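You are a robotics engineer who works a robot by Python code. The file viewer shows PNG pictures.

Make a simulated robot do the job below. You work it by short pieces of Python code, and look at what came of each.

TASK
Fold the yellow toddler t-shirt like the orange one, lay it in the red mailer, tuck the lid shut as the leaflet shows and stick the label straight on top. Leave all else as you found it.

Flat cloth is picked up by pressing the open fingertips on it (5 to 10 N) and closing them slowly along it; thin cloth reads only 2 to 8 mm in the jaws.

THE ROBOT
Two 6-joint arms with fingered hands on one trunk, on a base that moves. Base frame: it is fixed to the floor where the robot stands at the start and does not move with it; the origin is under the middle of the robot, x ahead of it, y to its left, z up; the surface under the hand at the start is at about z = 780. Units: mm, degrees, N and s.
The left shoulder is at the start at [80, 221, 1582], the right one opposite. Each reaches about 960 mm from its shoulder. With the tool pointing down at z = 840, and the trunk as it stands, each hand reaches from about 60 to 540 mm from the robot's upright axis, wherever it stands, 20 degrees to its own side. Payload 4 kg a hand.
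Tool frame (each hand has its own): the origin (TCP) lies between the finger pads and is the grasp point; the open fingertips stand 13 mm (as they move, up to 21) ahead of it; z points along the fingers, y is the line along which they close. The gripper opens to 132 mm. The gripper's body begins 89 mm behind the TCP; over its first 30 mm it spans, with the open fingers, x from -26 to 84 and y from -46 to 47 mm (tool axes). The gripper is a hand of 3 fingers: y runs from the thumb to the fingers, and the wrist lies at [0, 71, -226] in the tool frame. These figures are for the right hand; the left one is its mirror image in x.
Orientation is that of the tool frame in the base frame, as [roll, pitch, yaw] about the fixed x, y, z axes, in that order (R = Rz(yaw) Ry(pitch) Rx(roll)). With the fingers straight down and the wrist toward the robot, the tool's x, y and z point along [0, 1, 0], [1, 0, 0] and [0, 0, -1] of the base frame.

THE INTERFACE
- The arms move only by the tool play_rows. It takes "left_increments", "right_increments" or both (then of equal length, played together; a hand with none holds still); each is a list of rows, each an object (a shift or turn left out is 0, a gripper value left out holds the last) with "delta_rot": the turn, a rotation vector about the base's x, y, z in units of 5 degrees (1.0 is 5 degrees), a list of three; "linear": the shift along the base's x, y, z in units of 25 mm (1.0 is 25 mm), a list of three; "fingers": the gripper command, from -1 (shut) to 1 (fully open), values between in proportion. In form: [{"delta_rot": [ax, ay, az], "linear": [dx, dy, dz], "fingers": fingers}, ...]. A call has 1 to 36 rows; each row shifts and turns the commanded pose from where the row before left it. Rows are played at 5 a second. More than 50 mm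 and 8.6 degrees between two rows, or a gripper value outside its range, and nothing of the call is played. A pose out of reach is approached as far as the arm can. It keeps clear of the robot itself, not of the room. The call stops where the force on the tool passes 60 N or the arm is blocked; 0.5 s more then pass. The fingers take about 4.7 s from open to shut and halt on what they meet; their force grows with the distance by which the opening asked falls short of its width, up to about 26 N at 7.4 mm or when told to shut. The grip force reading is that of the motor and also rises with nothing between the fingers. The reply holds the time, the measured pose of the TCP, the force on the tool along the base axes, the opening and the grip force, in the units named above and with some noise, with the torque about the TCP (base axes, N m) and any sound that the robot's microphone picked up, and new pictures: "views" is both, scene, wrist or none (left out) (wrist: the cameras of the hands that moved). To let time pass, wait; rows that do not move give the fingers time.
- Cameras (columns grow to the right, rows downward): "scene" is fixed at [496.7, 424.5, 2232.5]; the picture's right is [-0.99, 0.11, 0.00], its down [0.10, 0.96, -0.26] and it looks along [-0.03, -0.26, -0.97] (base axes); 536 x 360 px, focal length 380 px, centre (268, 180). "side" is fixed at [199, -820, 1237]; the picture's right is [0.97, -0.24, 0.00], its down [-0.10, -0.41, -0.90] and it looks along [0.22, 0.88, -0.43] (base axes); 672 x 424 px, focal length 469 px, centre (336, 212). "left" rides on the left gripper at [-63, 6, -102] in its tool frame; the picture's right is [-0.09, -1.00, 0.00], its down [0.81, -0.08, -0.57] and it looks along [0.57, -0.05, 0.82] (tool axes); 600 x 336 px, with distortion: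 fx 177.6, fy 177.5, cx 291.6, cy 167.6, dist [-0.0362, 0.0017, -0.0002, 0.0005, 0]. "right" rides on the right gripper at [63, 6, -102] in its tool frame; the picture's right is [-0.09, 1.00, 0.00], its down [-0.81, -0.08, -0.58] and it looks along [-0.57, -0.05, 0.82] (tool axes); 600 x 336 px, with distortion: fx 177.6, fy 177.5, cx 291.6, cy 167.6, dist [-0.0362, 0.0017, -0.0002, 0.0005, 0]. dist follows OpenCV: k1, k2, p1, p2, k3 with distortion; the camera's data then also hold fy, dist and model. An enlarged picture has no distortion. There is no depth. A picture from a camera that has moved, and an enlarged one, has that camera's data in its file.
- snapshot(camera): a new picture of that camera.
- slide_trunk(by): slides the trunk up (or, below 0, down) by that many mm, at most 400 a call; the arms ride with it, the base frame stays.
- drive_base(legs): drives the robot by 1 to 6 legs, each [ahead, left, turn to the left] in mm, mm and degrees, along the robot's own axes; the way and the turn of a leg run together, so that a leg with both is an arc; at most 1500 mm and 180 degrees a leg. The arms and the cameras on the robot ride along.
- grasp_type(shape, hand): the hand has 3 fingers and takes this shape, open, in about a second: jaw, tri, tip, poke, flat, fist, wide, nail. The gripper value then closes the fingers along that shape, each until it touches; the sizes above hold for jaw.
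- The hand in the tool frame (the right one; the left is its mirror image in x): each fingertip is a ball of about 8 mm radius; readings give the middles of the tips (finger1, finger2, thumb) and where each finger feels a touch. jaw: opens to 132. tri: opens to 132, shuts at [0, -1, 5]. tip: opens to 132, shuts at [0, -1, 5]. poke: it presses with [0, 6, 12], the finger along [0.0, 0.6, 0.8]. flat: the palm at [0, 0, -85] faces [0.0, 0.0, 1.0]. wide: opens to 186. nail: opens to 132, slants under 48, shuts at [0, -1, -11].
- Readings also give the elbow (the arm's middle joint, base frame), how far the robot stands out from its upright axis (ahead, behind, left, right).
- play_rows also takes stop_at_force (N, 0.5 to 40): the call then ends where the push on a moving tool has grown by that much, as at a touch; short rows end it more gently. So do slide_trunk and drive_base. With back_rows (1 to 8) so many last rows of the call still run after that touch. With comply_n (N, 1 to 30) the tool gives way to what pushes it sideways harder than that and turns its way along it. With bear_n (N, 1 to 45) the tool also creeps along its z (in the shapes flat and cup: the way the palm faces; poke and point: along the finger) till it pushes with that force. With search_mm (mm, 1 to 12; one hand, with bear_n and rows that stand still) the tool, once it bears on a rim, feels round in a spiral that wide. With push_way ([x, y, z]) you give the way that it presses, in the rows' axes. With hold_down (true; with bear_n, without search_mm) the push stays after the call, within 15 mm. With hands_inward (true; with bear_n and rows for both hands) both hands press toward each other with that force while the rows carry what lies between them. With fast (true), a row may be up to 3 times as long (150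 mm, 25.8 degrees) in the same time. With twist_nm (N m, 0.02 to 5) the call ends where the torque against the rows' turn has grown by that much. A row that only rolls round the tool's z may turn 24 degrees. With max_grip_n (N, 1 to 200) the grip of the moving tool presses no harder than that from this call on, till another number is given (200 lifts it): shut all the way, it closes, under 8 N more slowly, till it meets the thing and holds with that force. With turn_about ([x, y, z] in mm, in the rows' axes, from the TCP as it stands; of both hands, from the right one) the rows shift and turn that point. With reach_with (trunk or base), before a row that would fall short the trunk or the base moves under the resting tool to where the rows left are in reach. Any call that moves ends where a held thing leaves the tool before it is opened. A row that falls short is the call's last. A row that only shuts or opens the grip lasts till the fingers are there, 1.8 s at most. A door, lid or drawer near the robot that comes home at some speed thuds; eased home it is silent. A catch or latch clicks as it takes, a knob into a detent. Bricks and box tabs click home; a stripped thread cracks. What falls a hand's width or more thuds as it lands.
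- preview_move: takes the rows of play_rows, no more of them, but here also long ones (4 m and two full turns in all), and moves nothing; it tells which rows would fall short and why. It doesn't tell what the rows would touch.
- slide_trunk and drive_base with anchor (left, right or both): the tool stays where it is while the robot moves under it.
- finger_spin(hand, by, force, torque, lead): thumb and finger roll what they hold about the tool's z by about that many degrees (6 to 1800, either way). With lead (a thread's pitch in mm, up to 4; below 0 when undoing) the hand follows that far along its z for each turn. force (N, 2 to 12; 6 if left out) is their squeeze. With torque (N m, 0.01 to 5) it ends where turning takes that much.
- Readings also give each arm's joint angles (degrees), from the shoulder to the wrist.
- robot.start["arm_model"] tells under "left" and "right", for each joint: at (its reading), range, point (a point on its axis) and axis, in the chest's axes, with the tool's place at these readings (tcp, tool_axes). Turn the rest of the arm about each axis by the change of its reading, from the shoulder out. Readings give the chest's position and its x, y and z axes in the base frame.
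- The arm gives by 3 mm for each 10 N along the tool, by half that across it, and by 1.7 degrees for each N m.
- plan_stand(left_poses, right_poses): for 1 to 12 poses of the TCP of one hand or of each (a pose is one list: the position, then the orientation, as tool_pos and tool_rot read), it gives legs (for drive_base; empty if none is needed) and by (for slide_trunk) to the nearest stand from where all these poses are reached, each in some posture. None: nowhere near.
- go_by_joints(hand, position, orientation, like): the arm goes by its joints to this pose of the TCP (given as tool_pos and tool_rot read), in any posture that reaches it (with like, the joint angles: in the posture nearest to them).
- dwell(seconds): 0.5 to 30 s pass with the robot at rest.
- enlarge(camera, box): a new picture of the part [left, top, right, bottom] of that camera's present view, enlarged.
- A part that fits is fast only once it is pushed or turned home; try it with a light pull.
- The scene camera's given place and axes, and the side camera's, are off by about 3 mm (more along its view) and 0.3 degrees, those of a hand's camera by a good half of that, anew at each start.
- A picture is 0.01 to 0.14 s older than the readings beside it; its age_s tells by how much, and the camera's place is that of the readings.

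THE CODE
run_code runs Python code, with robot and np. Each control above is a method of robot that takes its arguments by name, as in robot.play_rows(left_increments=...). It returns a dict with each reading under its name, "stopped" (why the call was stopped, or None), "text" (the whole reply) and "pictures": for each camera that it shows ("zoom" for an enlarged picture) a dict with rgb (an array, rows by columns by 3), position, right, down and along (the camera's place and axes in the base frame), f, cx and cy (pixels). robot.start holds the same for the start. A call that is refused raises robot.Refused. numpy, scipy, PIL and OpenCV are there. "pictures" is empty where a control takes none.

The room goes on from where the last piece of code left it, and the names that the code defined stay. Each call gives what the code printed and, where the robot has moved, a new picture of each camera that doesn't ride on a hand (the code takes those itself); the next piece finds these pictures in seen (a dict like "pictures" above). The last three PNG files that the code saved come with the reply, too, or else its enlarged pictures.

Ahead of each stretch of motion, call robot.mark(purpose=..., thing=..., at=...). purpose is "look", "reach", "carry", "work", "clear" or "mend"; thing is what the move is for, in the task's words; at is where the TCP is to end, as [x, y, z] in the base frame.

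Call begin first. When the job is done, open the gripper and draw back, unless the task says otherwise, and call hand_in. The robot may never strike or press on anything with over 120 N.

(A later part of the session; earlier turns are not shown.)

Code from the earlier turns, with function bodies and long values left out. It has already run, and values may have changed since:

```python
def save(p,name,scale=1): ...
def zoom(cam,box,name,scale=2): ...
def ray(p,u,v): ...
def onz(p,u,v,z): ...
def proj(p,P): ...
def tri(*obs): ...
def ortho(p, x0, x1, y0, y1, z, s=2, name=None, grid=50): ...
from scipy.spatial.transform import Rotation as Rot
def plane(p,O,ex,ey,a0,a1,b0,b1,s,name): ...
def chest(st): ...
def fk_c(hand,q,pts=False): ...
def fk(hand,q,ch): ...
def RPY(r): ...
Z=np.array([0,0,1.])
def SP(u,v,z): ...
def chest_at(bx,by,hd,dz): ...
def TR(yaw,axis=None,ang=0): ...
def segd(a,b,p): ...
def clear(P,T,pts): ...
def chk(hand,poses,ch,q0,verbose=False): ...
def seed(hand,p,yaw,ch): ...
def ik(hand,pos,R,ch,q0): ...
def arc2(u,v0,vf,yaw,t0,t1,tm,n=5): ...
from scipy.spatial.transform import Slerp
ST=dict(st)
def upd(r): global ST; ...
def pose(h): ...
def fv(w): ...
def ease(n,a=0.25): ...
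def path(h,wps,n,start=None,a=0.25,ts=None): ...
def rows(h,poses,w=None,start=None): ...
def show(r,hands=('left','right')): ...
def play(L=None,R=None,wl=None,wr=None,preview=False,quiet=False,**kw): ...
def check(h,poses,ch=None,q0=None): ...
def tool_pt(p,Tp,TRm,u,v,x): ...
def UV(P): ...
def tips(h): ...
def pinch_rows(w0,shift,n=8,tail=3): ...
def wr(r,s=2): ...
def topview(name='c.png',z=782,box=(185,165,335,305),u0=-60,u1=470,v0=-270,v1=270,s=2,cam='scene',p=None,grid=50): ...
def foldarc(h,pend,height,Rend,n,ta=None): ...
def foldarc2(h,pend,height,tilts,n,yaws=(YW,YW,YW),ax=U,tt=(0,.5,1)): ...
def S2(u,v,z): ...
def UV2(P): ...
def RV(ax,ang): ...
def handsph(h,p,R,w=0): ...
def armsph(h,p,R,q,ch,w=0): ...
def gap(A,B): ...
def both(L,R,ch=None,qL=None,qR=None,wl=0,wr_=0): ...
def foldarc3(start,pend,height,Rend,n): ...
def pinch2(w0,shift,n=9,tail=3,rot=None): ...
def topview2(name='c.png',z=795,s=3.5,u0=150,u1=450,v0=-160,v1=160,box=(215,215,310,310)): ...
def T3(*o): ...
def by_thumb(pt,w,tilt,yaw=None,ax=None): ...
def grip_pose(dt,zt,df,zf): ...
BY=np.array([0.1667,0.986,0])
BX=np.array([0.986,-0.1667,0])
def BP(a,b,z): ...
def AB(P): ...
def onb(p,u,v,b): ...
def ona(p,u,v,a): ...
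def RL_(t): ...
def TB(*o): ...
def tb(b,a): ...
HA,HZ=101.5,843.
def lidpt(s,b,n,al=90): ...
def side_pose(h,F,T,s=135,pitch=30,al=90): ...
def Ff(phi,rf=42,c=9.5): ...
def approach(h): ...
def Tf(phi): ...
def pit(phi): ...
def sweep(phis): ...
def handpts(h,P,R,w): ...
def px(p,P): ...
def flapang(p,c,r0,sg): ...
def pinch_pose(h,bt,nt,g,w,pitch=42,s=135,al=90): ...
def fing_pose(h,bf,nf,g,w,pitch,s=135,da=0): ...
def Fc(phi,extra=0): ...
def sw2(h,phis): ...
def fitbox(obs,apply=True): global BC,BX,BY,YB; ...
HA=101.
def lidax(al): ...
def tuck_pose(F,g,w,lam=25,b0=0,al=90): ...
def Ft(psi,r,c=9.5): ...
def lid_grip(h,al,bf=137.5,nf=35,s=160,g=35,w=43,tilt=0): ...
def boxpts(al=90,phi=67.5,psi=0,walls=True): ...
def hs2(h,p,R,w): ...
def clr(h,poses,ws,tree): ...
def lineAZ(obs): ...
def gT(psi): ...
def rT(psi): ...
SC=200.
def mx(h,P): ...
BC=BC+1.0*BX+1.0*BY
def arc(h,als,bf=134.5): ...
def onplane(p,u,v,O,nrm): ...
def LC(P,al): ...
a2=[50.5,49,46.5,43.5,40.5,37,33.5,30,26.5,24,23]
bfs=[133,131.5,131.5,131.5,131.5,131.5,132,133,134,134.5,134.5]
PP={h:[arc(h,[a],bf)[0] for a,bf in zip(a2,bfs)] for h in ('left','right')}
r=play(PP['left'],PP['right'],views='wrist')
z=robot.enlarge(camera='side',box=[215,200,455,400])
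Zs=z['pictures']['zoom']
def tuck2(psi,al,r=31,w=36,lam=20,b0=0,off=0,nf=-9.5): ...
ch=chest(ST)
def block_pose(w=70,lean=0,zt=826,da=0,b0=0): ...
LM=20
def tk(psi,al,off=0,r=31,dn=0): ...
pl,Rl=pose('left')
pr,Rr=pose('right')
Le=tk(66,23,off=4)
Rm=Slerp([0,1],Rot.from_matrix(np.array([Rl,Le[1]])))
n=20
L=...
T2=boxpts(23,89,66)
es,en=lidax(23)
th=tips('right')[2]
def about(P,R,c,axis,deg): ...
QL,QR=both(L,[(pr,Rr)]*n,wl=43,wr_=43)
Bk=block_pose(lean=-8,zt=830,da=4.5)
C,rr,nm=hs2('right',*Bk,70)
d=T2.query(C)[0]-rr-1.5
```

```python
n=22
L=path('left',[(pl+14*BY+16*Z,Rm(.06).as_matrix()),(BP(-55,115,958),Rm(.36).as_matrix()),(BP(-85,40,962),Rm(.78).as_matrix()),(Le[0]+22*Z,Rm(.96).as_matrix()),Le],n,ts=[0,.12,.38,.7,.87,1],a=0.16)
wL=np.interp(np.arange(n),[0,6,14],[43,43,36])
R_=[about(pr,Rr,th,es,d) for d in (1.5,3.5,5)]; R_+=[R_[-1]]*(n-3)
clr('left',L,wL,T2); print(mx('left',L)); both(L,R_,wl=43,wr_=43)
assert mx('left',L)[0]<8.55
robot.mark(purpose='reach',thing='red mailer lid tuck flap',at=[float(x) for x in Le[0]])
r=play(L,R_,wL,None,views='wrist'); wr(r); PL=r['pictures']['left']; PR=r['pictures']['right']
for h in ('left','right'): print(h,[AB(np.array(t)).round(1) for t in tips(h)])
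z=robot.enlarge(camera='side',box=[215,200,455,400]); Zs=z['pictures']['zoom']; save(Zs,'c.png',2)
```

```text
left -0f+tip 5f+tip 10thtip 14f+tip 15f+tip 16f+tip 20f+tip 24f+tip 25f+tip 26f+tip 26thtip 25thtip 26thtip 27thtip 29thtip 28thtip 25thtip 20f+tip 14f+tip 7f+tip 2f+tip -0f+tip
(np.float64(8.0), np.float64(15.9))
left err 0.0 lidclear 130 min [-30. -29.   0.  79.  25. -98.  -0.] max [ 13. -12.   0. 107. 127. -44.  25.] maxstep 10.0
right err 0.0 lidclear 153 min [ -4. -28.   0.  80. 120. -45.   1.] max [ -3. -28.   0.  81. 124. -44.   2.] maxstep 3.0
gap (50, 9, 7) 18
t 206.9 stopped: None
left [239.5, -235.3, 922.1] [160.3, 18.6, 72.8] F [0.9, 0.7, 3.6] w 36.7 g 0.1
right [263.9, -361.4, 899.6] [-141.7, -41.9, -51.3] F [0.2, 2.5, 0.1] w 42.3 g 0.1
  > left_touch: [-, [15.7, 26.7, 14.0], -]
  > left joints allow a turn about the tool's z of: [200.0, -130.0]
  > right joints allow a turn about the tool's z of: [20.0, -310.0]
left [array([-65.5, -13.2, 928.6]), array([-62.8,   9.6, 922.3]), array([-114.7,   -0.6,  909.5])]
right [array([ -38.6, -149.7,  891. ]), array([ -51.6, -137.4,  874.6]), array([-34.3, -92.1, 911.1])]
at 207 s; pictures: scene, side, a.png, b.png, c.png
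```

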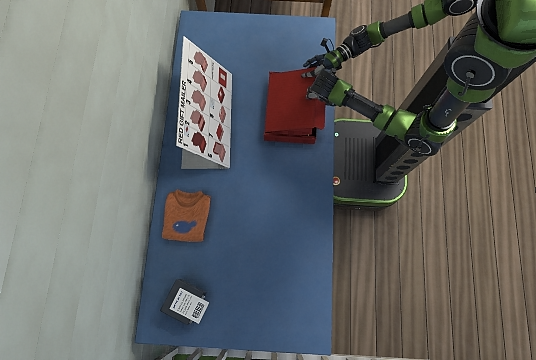

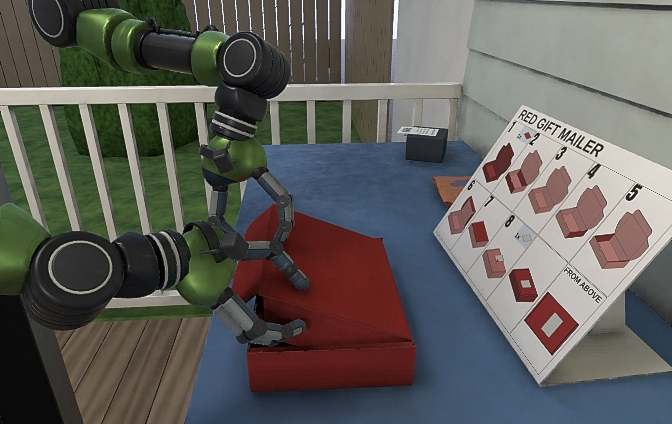

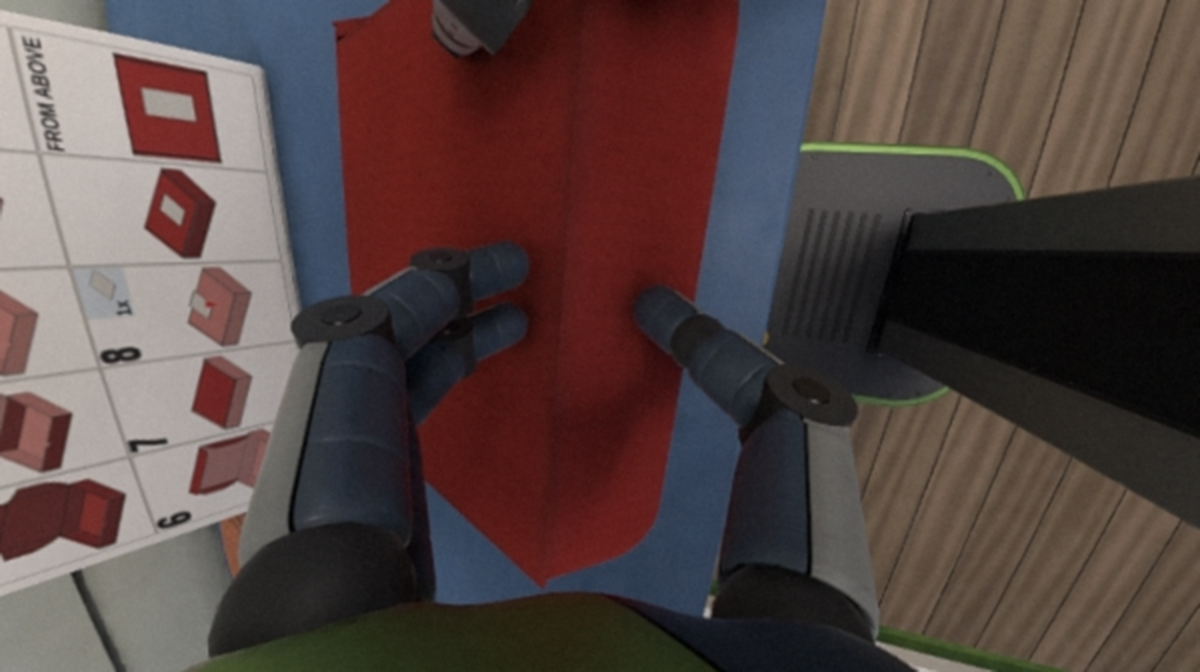

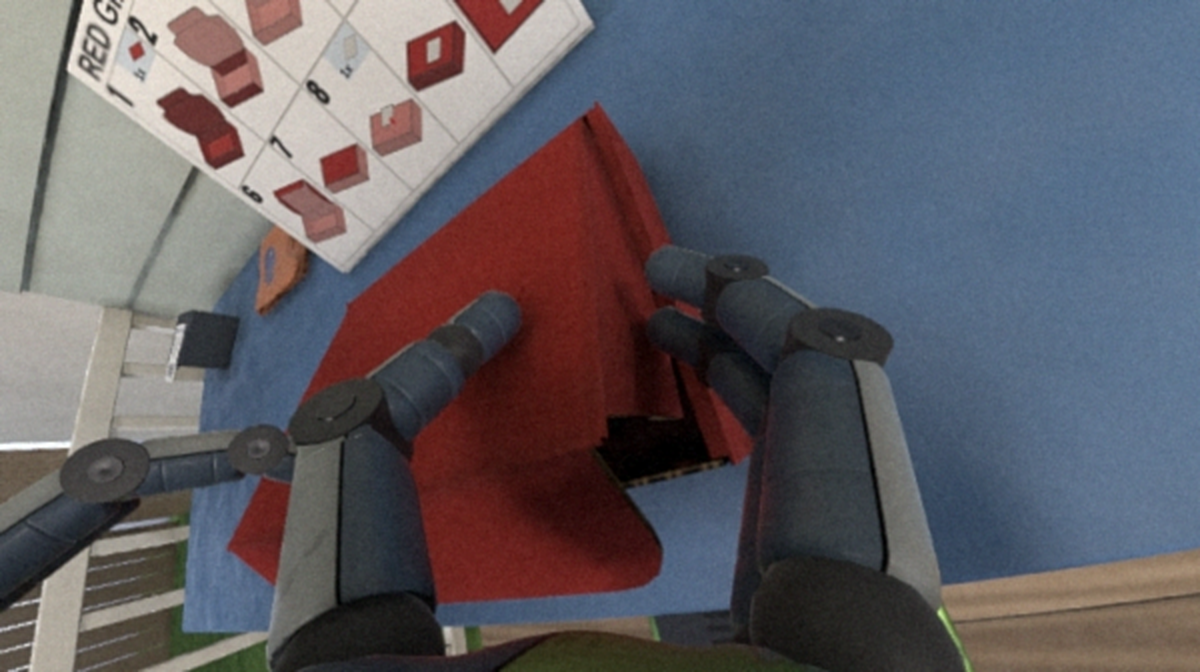

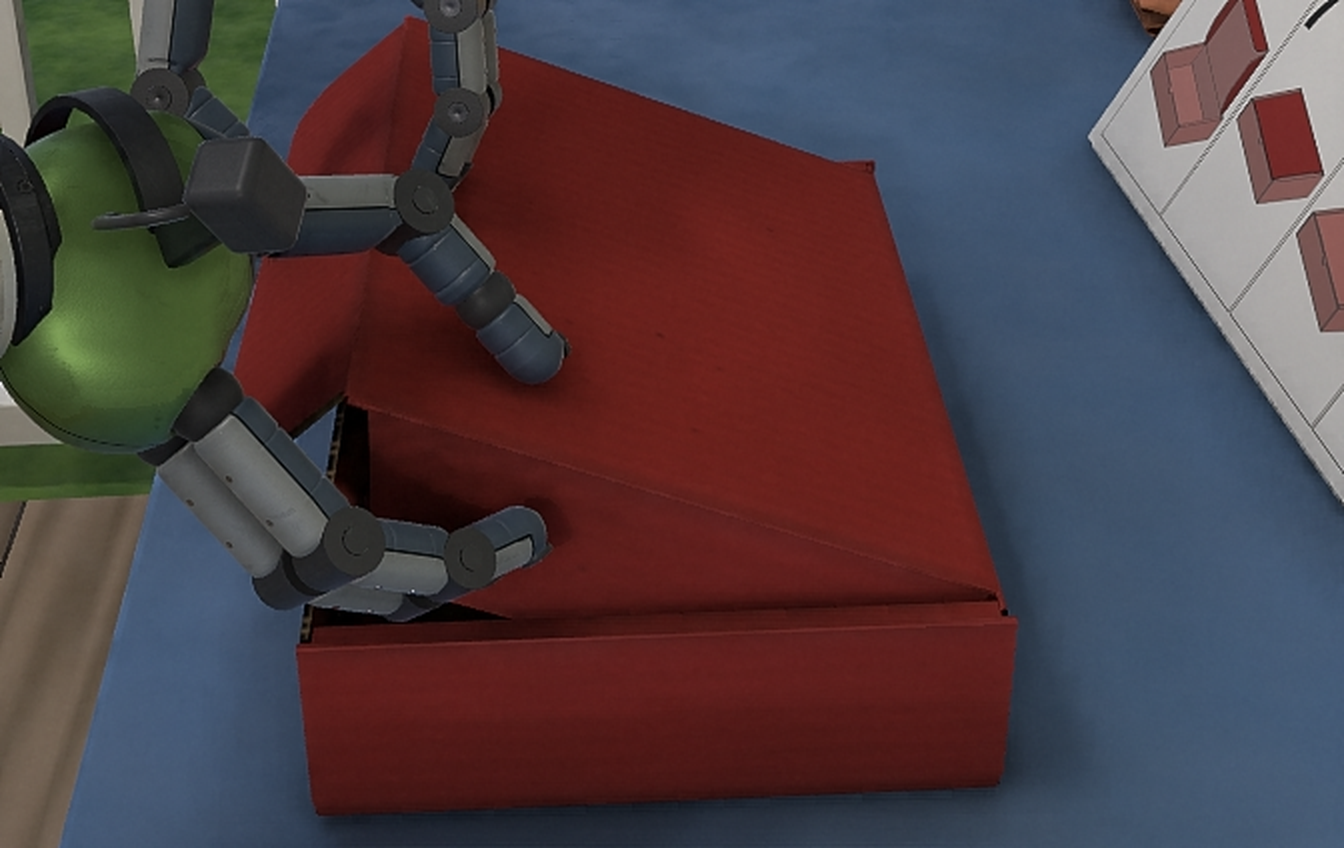

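```python
pl,Rl=pose('left'); pr,Rr=pose('right')
Bk=block_pose(lean=-8,zt=830,da=4.5)
Rm=Slerp([0,1],Rot.from_matrix(np.array([Rr,Bk[1]]))); print(np.degrees((Rot.from_matrix(Bk[1]@Rr.T)).magnitude()))
n=20
R_=path('right',[(pr-10*BY+14*Z+4*BX,Rm(.06).as_matrix()),(BP(35,-110,935),Rm(.5).as_matrix()),(BP(112,-30,895),Rm(.93).as_matrix()),(Bk[0]+9*BX+16*Z,Bk[1]),Bk],n,ts=[0,.12,.42,.72,.88,1],a=0.18)
wR=np.interp(np.arange(n),[0,4,12],[43,43,70])
clr('right',R_,wR,T2); print(mx('right',R_))
QL,QR=both([(pl,Rl)]*n,R_,wl=36,wr_=70)
print(AB(Bk[0]),handpts('right',*Bk,70))
play(None,R_,None,wR,preview=True);
```

```text
56.58674169402914
right 2thtip 6thtip 11f-tip 12f-tip 11f-tip 13f-tip 19f-tip 27f-tip 34f-tip 37f-tip 38f-tip 38f-tip 36f-tip 31f-tip 21f-tip 14f-tip 12th2 8th2 3th2 1th2
(np.float64(4.8), np.float64(26.3))
left err 0.0 lidclear 130 min [-30. -12.   0.  98.  25. -98.  21.] max [-30. -12.   0.  98.  25. -98.  21.] maxstep 0.0
right err 0.0 lidclear -52 min [-17. -29.   0.  37.  43. -67.   4.] max [  3.  25.   0.  96. 117. -44.  81.] maxstep 11.0
gap (48, 9, 7) 0
[120.3   0.2 835.3] {'f1': array([139., -41., 832.]), 'f2': array([115., -44., 829.]), 'th': array([115.,  44., 831.]), 'k1': array([134., -56., 882.]), 'k2': array([110., -59., 878.]), 'kt': array([106.,  57., 880.]), 'body': array([103.,  -2., 959.]), 'cam': array([176.,   2., 946.])}
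every row is in reach
right fingertips at the last pose, as now bent (base frame): [[458.0, -303.0, 832.0], [435.0, -303.0, 828.0], [449.0, -244.0, 832.0]]
at 207 s; pictures: scene, side
```

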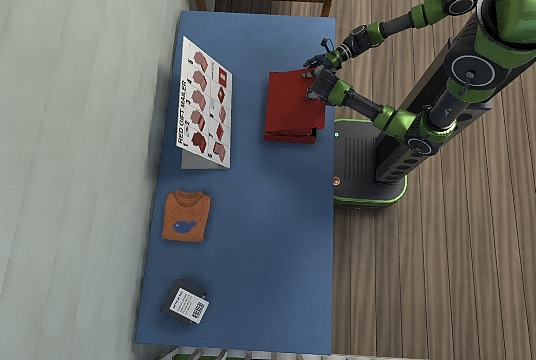

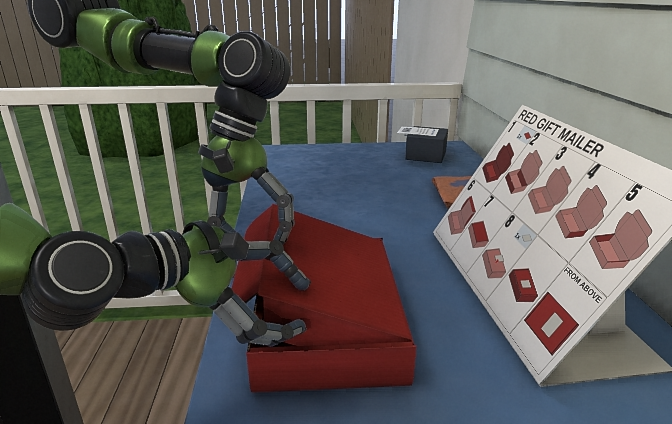

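```python
robot.mark(purpose='reach',thing='red mailer',at=[float(x) for x in Bk[0]])
r=play(None,R_,None,wR,views='wrist'); PR=r['pictures']['right']; save(PR,'b.png',2)
for h in ('left','right'): print(h,[AB(np.array(t)).round(1) for t in tips(h)])
z=robot.enlarge(camera='side',box=[215,200,455,400]); Zs=z['pictures']['zoom']; save(Zs,'c.png',2)
```

```text
t 212.1 stopped: None
left [240.2, -235.3, 921.9] [160.4, 18.6, 72.8] F [1.4, 0.0, 3.1] w 35.9 g 0.0
right [446.6, -274.1, 835.1] [-179.9, -8.0, -2.4] F [0.6, 0.2, -0.2] w 69.0 g 0.0
  > left_touch: [-, [15.4, 24.9, 14.6], -]
  > right joints allow a turn about the tool's z of: [60.0, -30.0]
left [array([-64.8, -13.1, 928.3]), array([-61.9,   9.9, 921.7]), array([-114. ,   -0.5,  909.3])]
right [array([137.9, -39.6, 831.1]), array([115. , -44.3, 827.3]), array([114.5,  43.8, 831.3])]
at 212 s; pictures: scene, side, b.png, c.png
```

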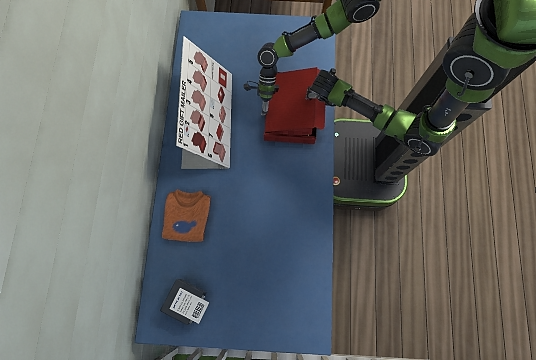

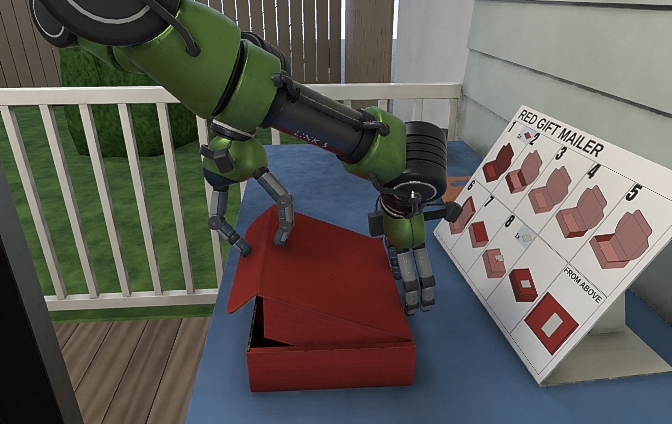

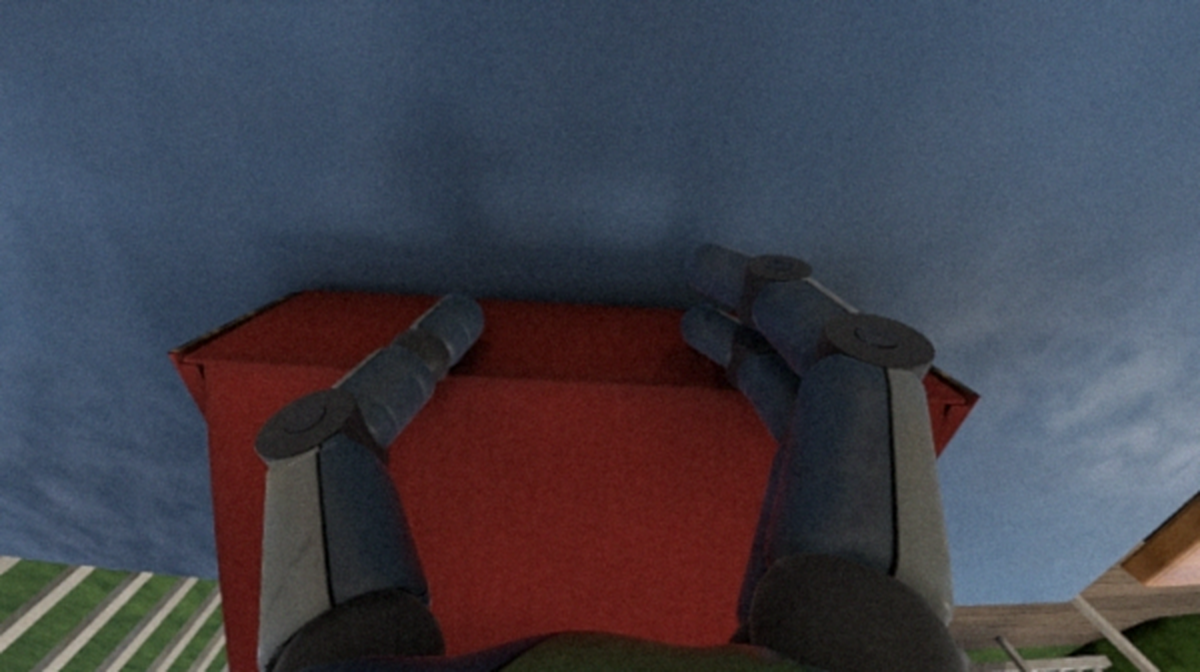

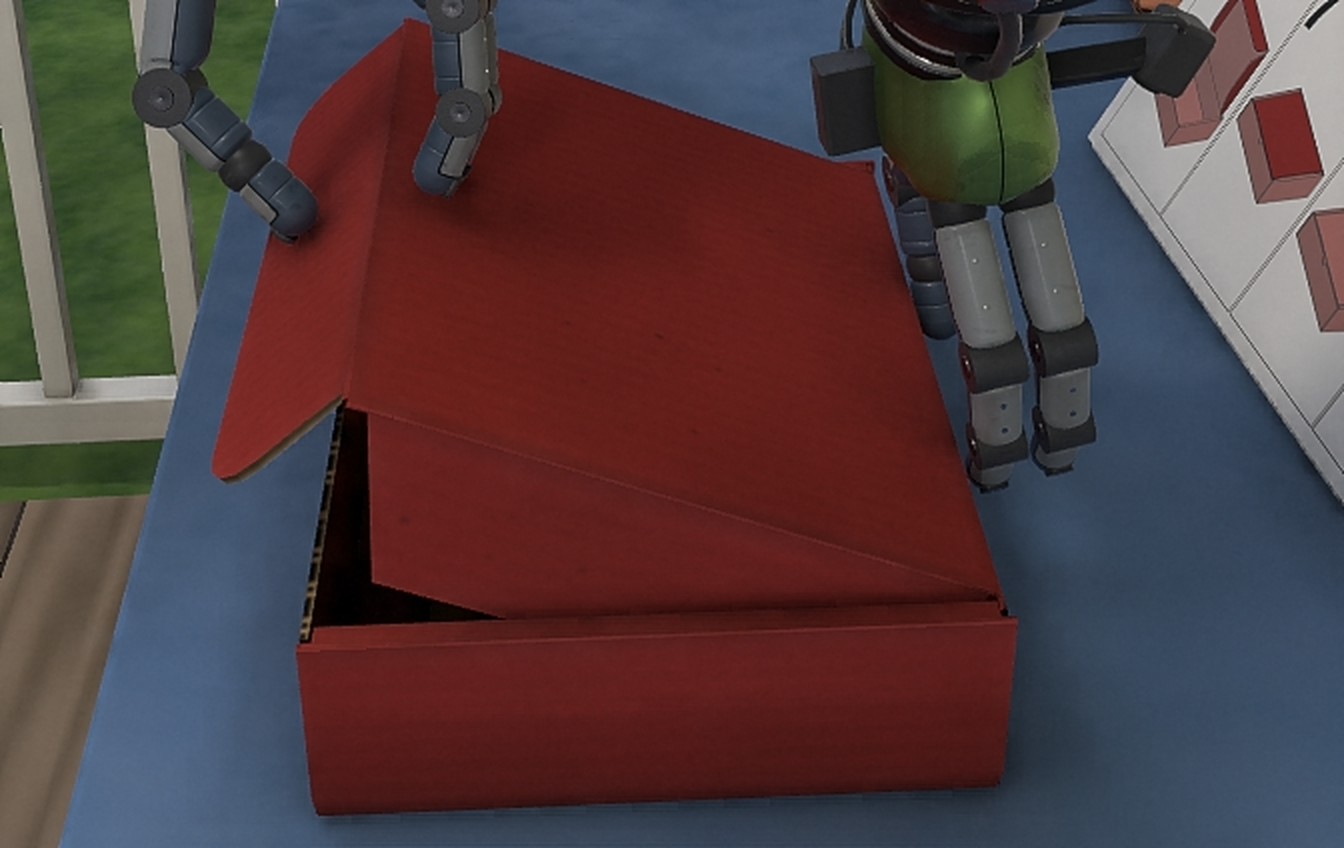

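```python
pr,Rr=pose('right')
seq=[(68,22.8,2),(73,22.6,0),(80,22.3,-.5),(87,21.9,-1),(94,21.4,-1.5),(100,20.8,-2),(104,20.3,-2),(105,20,-2),(105,20,-2)]
L=[tk(p,a,off=o) for p,a,o in seq]
R_=[(pr-BX*min(2.5,1.25*(i+1)),Rr) for i in range(len(L))]
print(mx('left',L))
robot.mark(purpose='work',thing='red mailer lid tuck flap',at=[float(x) for x in L[-1][0]])
r=play(L,R_,views='wrist'); PL=r['pictures']['left']; save(PL,'b.png',2)
for h in ('left','right'): print(h,[AB(np.array(t)).round(1) for t in tips(h)],ST[h+'_fingertips'])
z=robot.enlarge(camera='side',box=[215,200,455,400]); Zs=z['pictures']['zoom']; save(Zs,'c.png',2)
```

```text
(np.float64(4.0), np.float64(4.2))
t 214.2 stopped: None
left [250.9, -236.1, 899.7] [142.0, 16.3, 67.4] F [-3.9, 0.4, 5.2] w 36.4 g 0.1
right [445.7, -273.9, 836.2] [-179.9, -8.1, -2.7] F [4.4, 0.3, -0.6] w 69.9 g 0.0
  > left_touch: [-, -, [3.3, -23.1, 9.4]]
  > right_touch: [-, -, [-7.0, -49.1, -8.5]]
  > left joints allow a turn about the tool's z of: [210.0, -120.0]
  > right joints allow a turn about the tool's z of: [60.0, -30.0]
left [array([-57.3, -11.8, 913.6]), array([-52.5,  11.2, 907.9]), array([-99.7,   0.5, 880.6])] [[-12.3, 25.9, 6.4], [11.8, 26.4, 5.4], [-0.1, -27.8, 3.6]]
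right [array([136.7, -39.7, 832.2]), array([113.9, -44.3, 828.4]), array([113.8,  43.9, 832.4])] [[11.4, 41.6, 5.6], [-12.2, 43.1, 6.1], [0.0, -44.3, 3.9]]
at 214 s; pictures: scene, side, b.png, c.png
```

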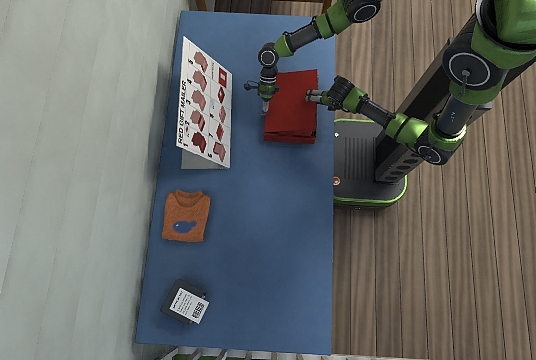

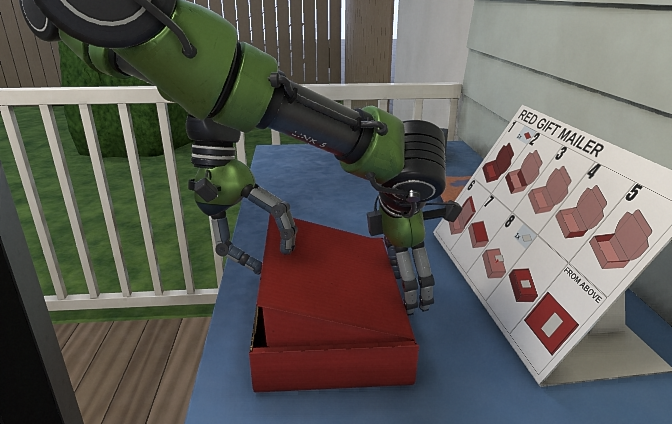

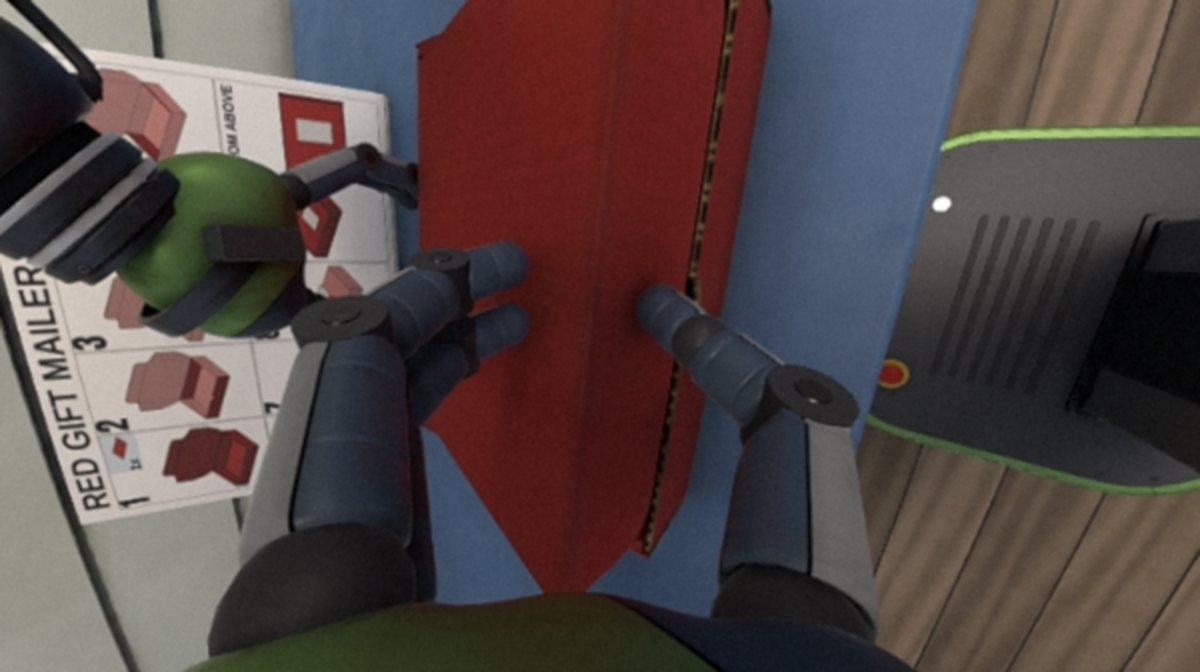

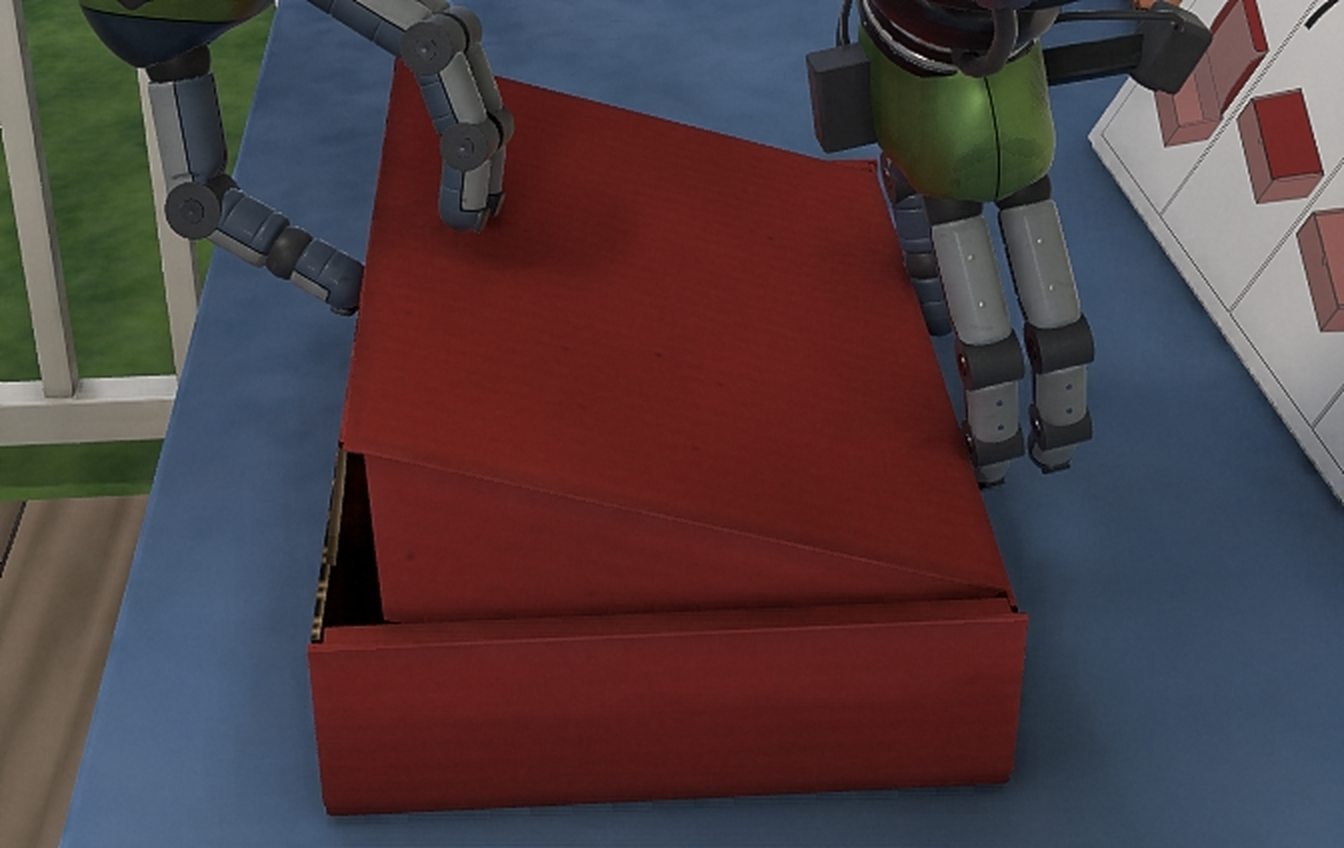

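```python
z=robot.enlarge(camera='side',box=[240,295,290,360]); Zs2=z['pictures']['zoom']; save(Zs2,'a.png',2)
z=robot.enlarge(camera='left',box=[310,0,410,100]); ZL=z['pictures']['zoom']; save(ZL,'b.png',1.5)
z=robot.enlarge(camera='scene',box=[295,110,330,148]); Z3=z['pictures']['zoom']; save(Z3,'c.png',2)
print(AB(PL['position']))
```

```text
[-144.2  -21.2  998.9]
at 214 s; pictures: a.png, b.png, c.png
```

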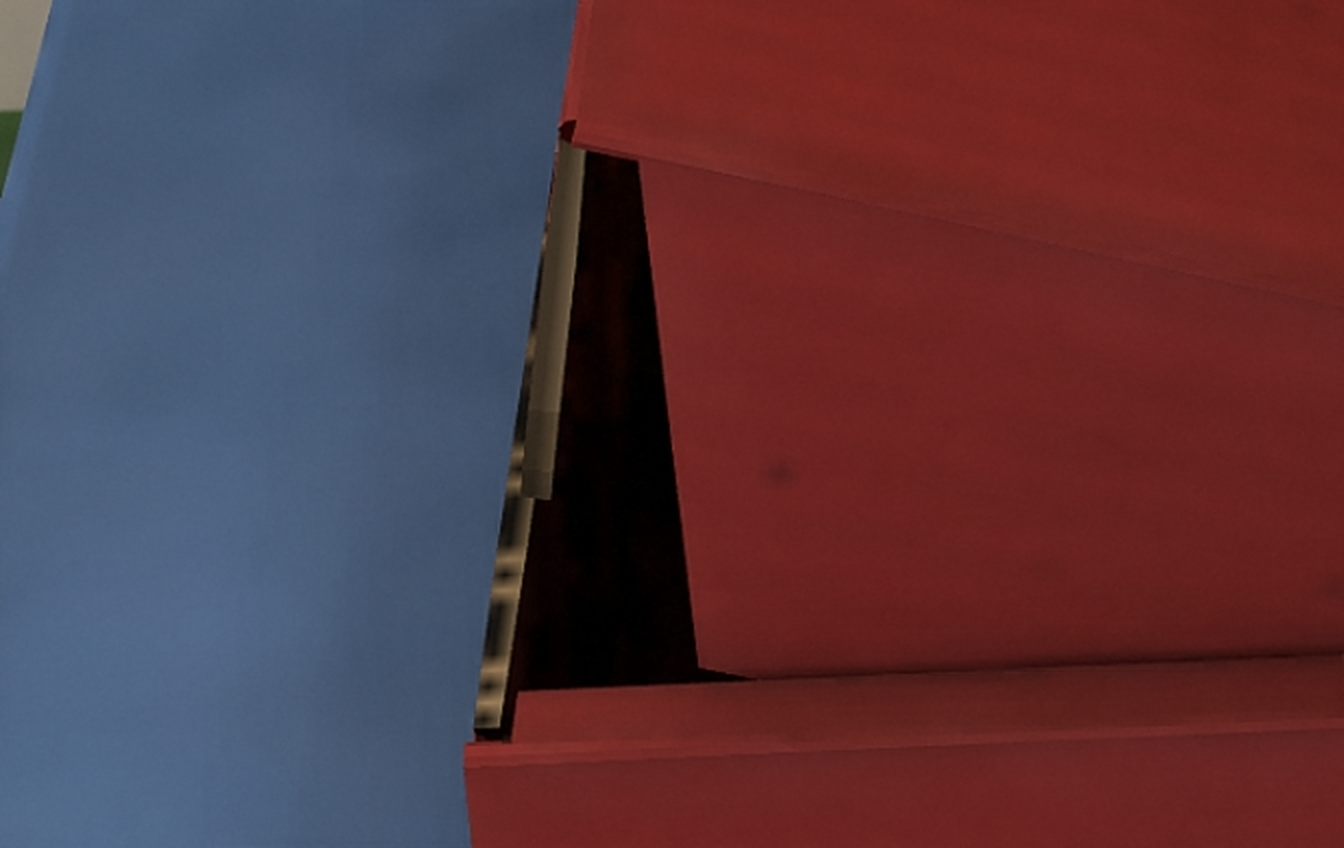

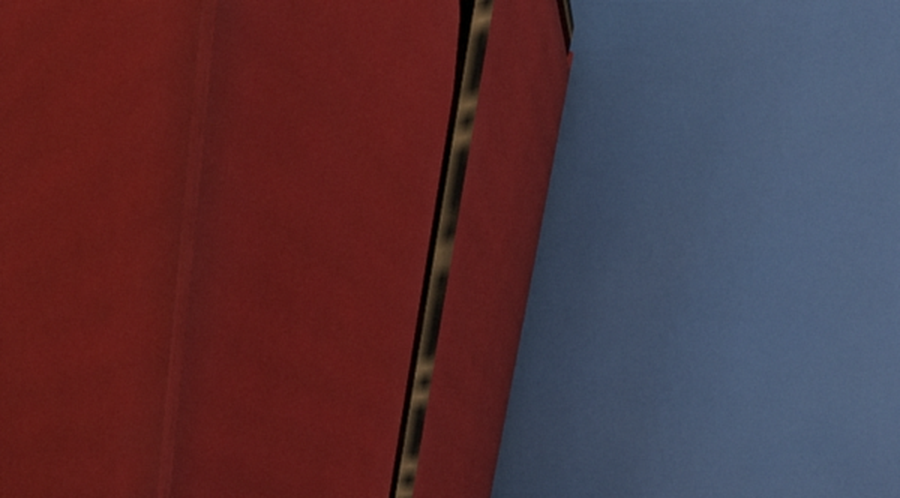

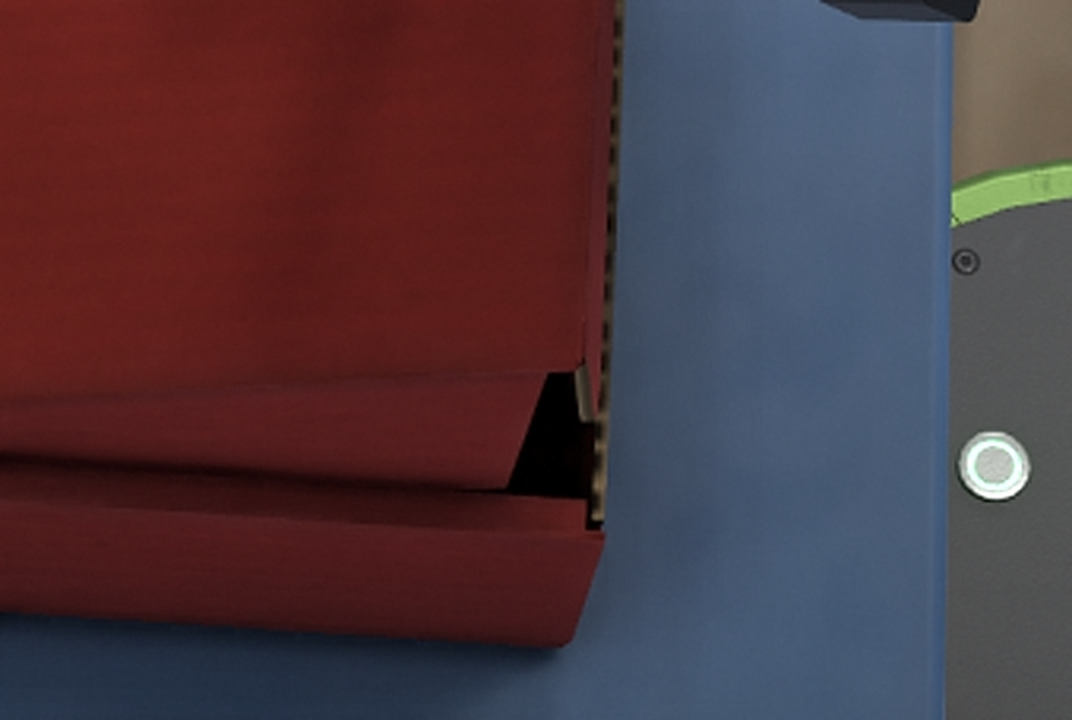

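```python
BC=BC+2.3*BX
cz=AB(onb(Zs2,570/2,132/2,-127)); print(cz,np.degrees(np.arctan2(cz[2]-HZ,HA-cz[0])))
pl,Rl=pose('left'); es,en=lidax(17.5); Hh=BP(HA,0,HZ)
sg=np.sign(np.cross(es,en)@BY)
L=[(pl-es*1.5,Rl),(pl-es*3,Rl)]+[about(pl-es*3,Rl,Hh,BY*sg,d) for d in (0.6,1.8,3.2,4.6,6,6.8,7)]
print([AB(p+R@np.array([0,-27.8,3.6])).round(1) for p,R in L])
robot.mark(purpose='work',thing='red mailer lid tuck flap',at=[float(x) for x in L[-1][0]])
r=play(L,None,views='wrist'); PL=r['pictures']['left']; save(PL,'b.png',2)
for h in ('left','right'): print(h,[AB(np.array(t)).round(1) for t in tips(h)],ST[h+'_fingertips'])
z=robot.enlarge(camera='side',box=[215,200,455,400]); Zs=z['pictures']['zoom']; save(Zs,'c.png',2)
```

```text
[ -92.3 -127.   903.6] 17.414997380615002
[array([-100.5,    0.6,  880.1]), array([-99.1,   0.6, 879.6]), array([-99.5,   0.6, 877.6]), array([-100.1,    0.6,  873.3]), array([-100.8,    0.6,  868.4]), array([-101.4,    0.6,  863.5]), array([-101.8,    0.6,  858.5]), array([-102. ,    0.6,  855.7]), array([-102.1,    0.6,  855. ])]
t 216.5 stopped: None
left [248.5, -235.7, 877.4] [134.9, 14.9, 65.3] F [-3.2, 0.0, 5.2] w 34.7 g 0.0
right [446.4, -273.9, 836.3] [-179.9, -8.1, -2.8] F [5.0, 0.2, -0.7] w 69.4 g 0.1
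  > left_touch: [-, -, [1.4, -22.1, 8.0]]
  > right_touch: [-, -, [-6.9, -49.5, -8.7]]
  > left joints allow a turn about the tool's z of: [220.0, -120.0]
left [array([-63.9, -11.8, 893.9]), array([-58.4,  11.1, 888.8]), array([-101.8,   -0. ,  855.8])] [[-12.3, 25.9, 6.4], [11.8, 26.4, 5.4], [-0.5, -27.8, 4.0]]
right [array([135.1, -39.6, 832.3]), array([112.2, -44.1, 828.5]), array([112.3,  44. , 832.5])] [[11.4, 41.6, 5.6], [-12.2, 43.1, 6.1], [0.0, -44.3, 3.9]]
at 217 s; pictures: scene, side, b.png, c.png
```

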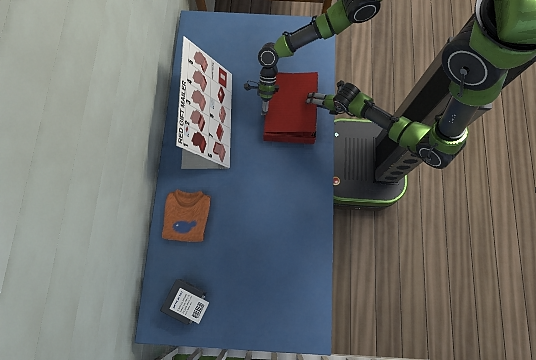

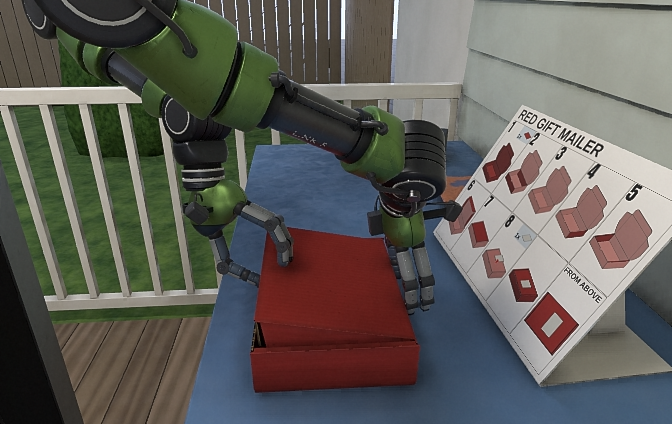

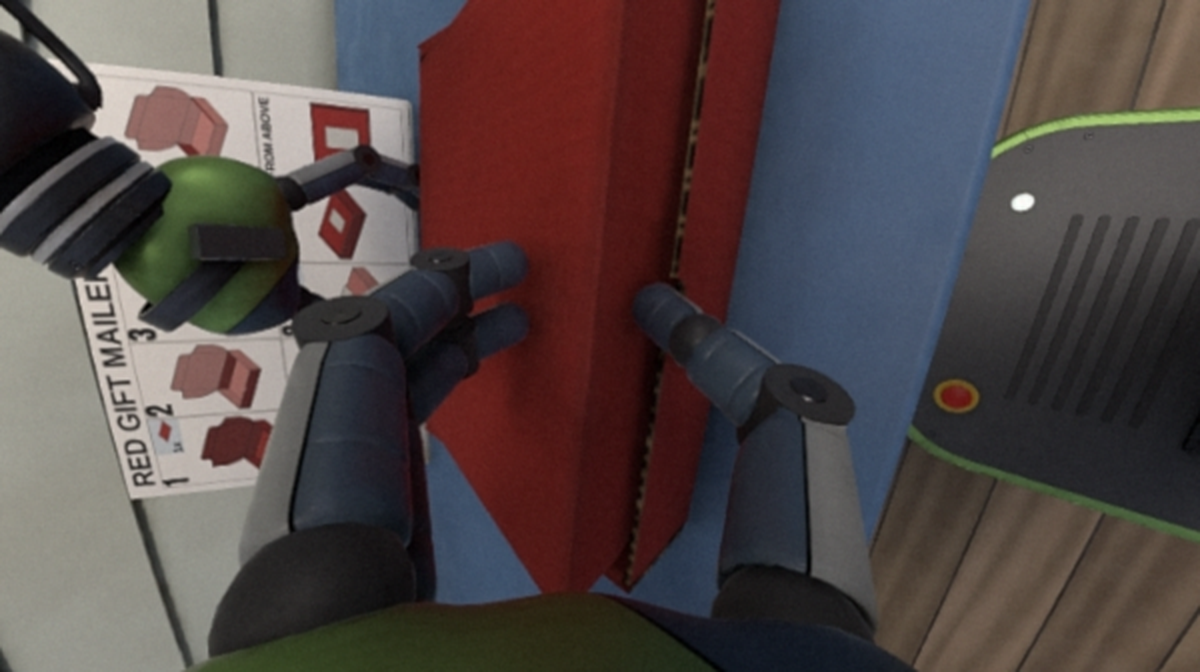

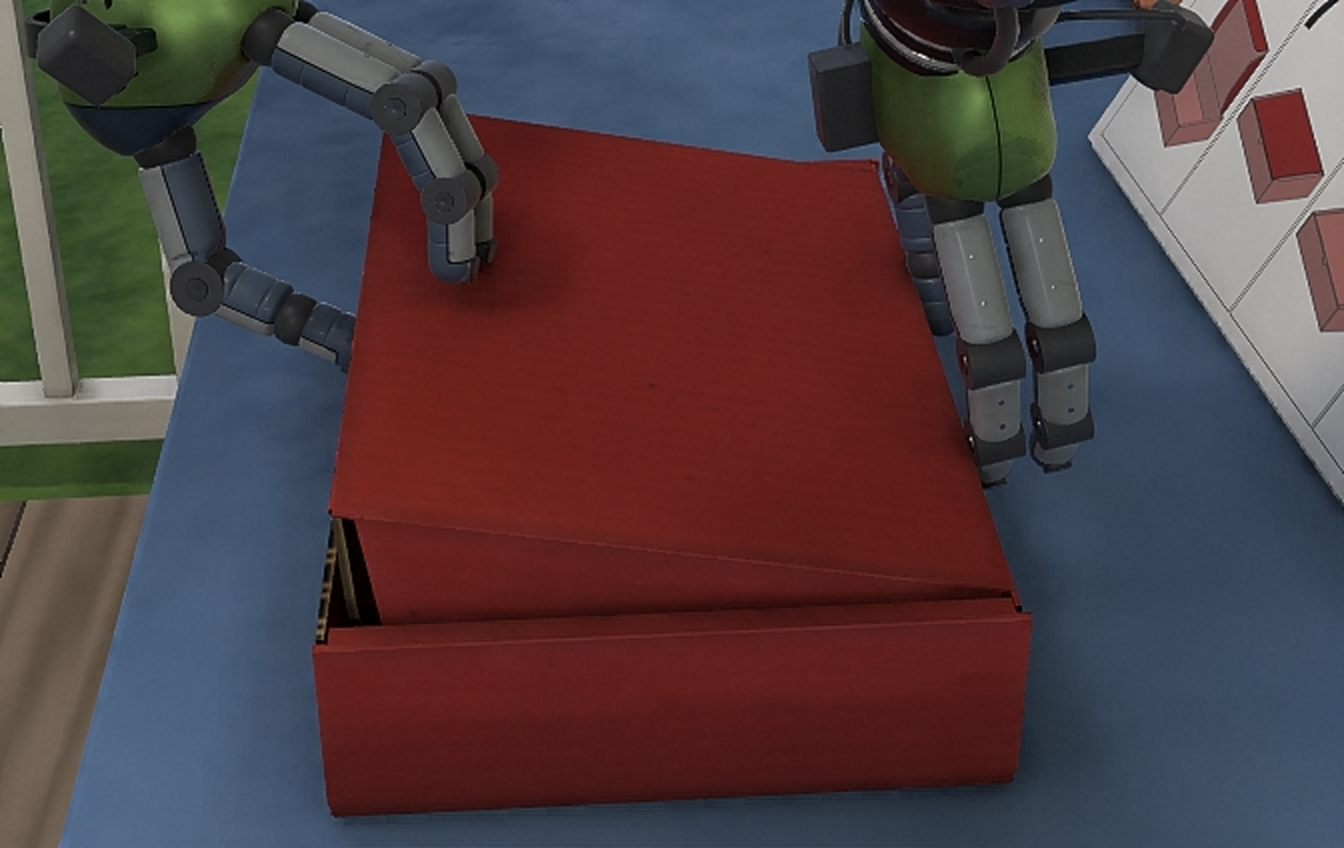

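```python
pl,Rl=pose('left')
L=[(pl-BX*da-Z*dz,Rl) for da,dz in ((3,0),(8,0),(13,2),(15.5,7),(16,14),(16,21),(16,27),(16,31))]
robot.mark(purpose='work',thing='red mailer lid',at=[float(x) for x in L[-1][0]-5*Z])
r=play(L,None)
print([AB(np.array(t)).round(1) for t in tips('left')])
pl,Rl=pose('left')
L=[(pl-Z*1.5*k,Rl) for k in range(1,8)]
r=play(L,None,stop_at_force=6,views='wrist'); PL=r['pictures']['left']; save(PL,'b.png',2)
for h in ('left','right'): print(h,[AB(np.array(t)).round(1) for t in tips(h)],ST[h+'_fingertips'])
z=robot.enlarge(camera='side',box=[215,200,455,400]); Zs=z['pictures']['zoom']; save(Zs,'c.png',2)
```

```text
t 218.7 stopped: None
left [234.5, -233.6, 846.0] [134.6, 14.6, 65.2] F [2.3, -0.8, 6.3] w 36.4 g 0.0
right [444.6, -273.9, 835.9] [-179.9, -8.0, -2.4] F [0.7, 0.2, 0.0] w 69.4 g 0.0
  > left_touch: [-, [16.2, 26.0, 13.7], -]
  > left joints allow a turn about the tool's z of: [220.0, -120.0]
[array([-78.2, -12.3, 862.6]), array([-72.8,  10.4, 857.2]), array([-115.8,   -0.4,  824.3])]
t 220.8 stopped: stopped in row 7 (left hand): the force on the tool changed by as much as was asked; the commanded pose now lies on the row's line, as far along as the tool got
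left [234.0, -233.0, 839.4] [134.3, 14.6, 65.2] F [0.6, -1.0, 6.1] w 35.9 g 0.1
right [444.8, -273.9, 835.9] [-179.9, -8.0, -2.4] F [0.2, 0.3, -0.2] w 69.4 g 0.1
  > left_touch: [-, [16.1, 24.9, 13.8], -]
  > left joints allow a turn about the tool's z of: [220.0, -120.0]
  > stopped in row 7 (left hand): the force on the tool changed by as much as was asked; the commanded pose now lies on the row's line, as far along as the tool got
left [array([-78.8, -11.8, 856.1]), array([-74.5,  11.8, 850.2]), array([-116.3,    0.1,  817.6])] [[-12.3, 25.9, 6.4], [12.3, 24.9, 5.0], [-0.5, -27.8, 4.0]]
right [array([133.8, -39.7, 831.9]), array([110.9, -44.5, 828.1]), array([110.4,  43.7, 832.1])] [[11.4, 41.6, 5.6], [-12.2, 43.1, 6.1], [0.0, -44.3, 3.9]]
at 221 s; pictures: scene, side, b.png, c.png
```

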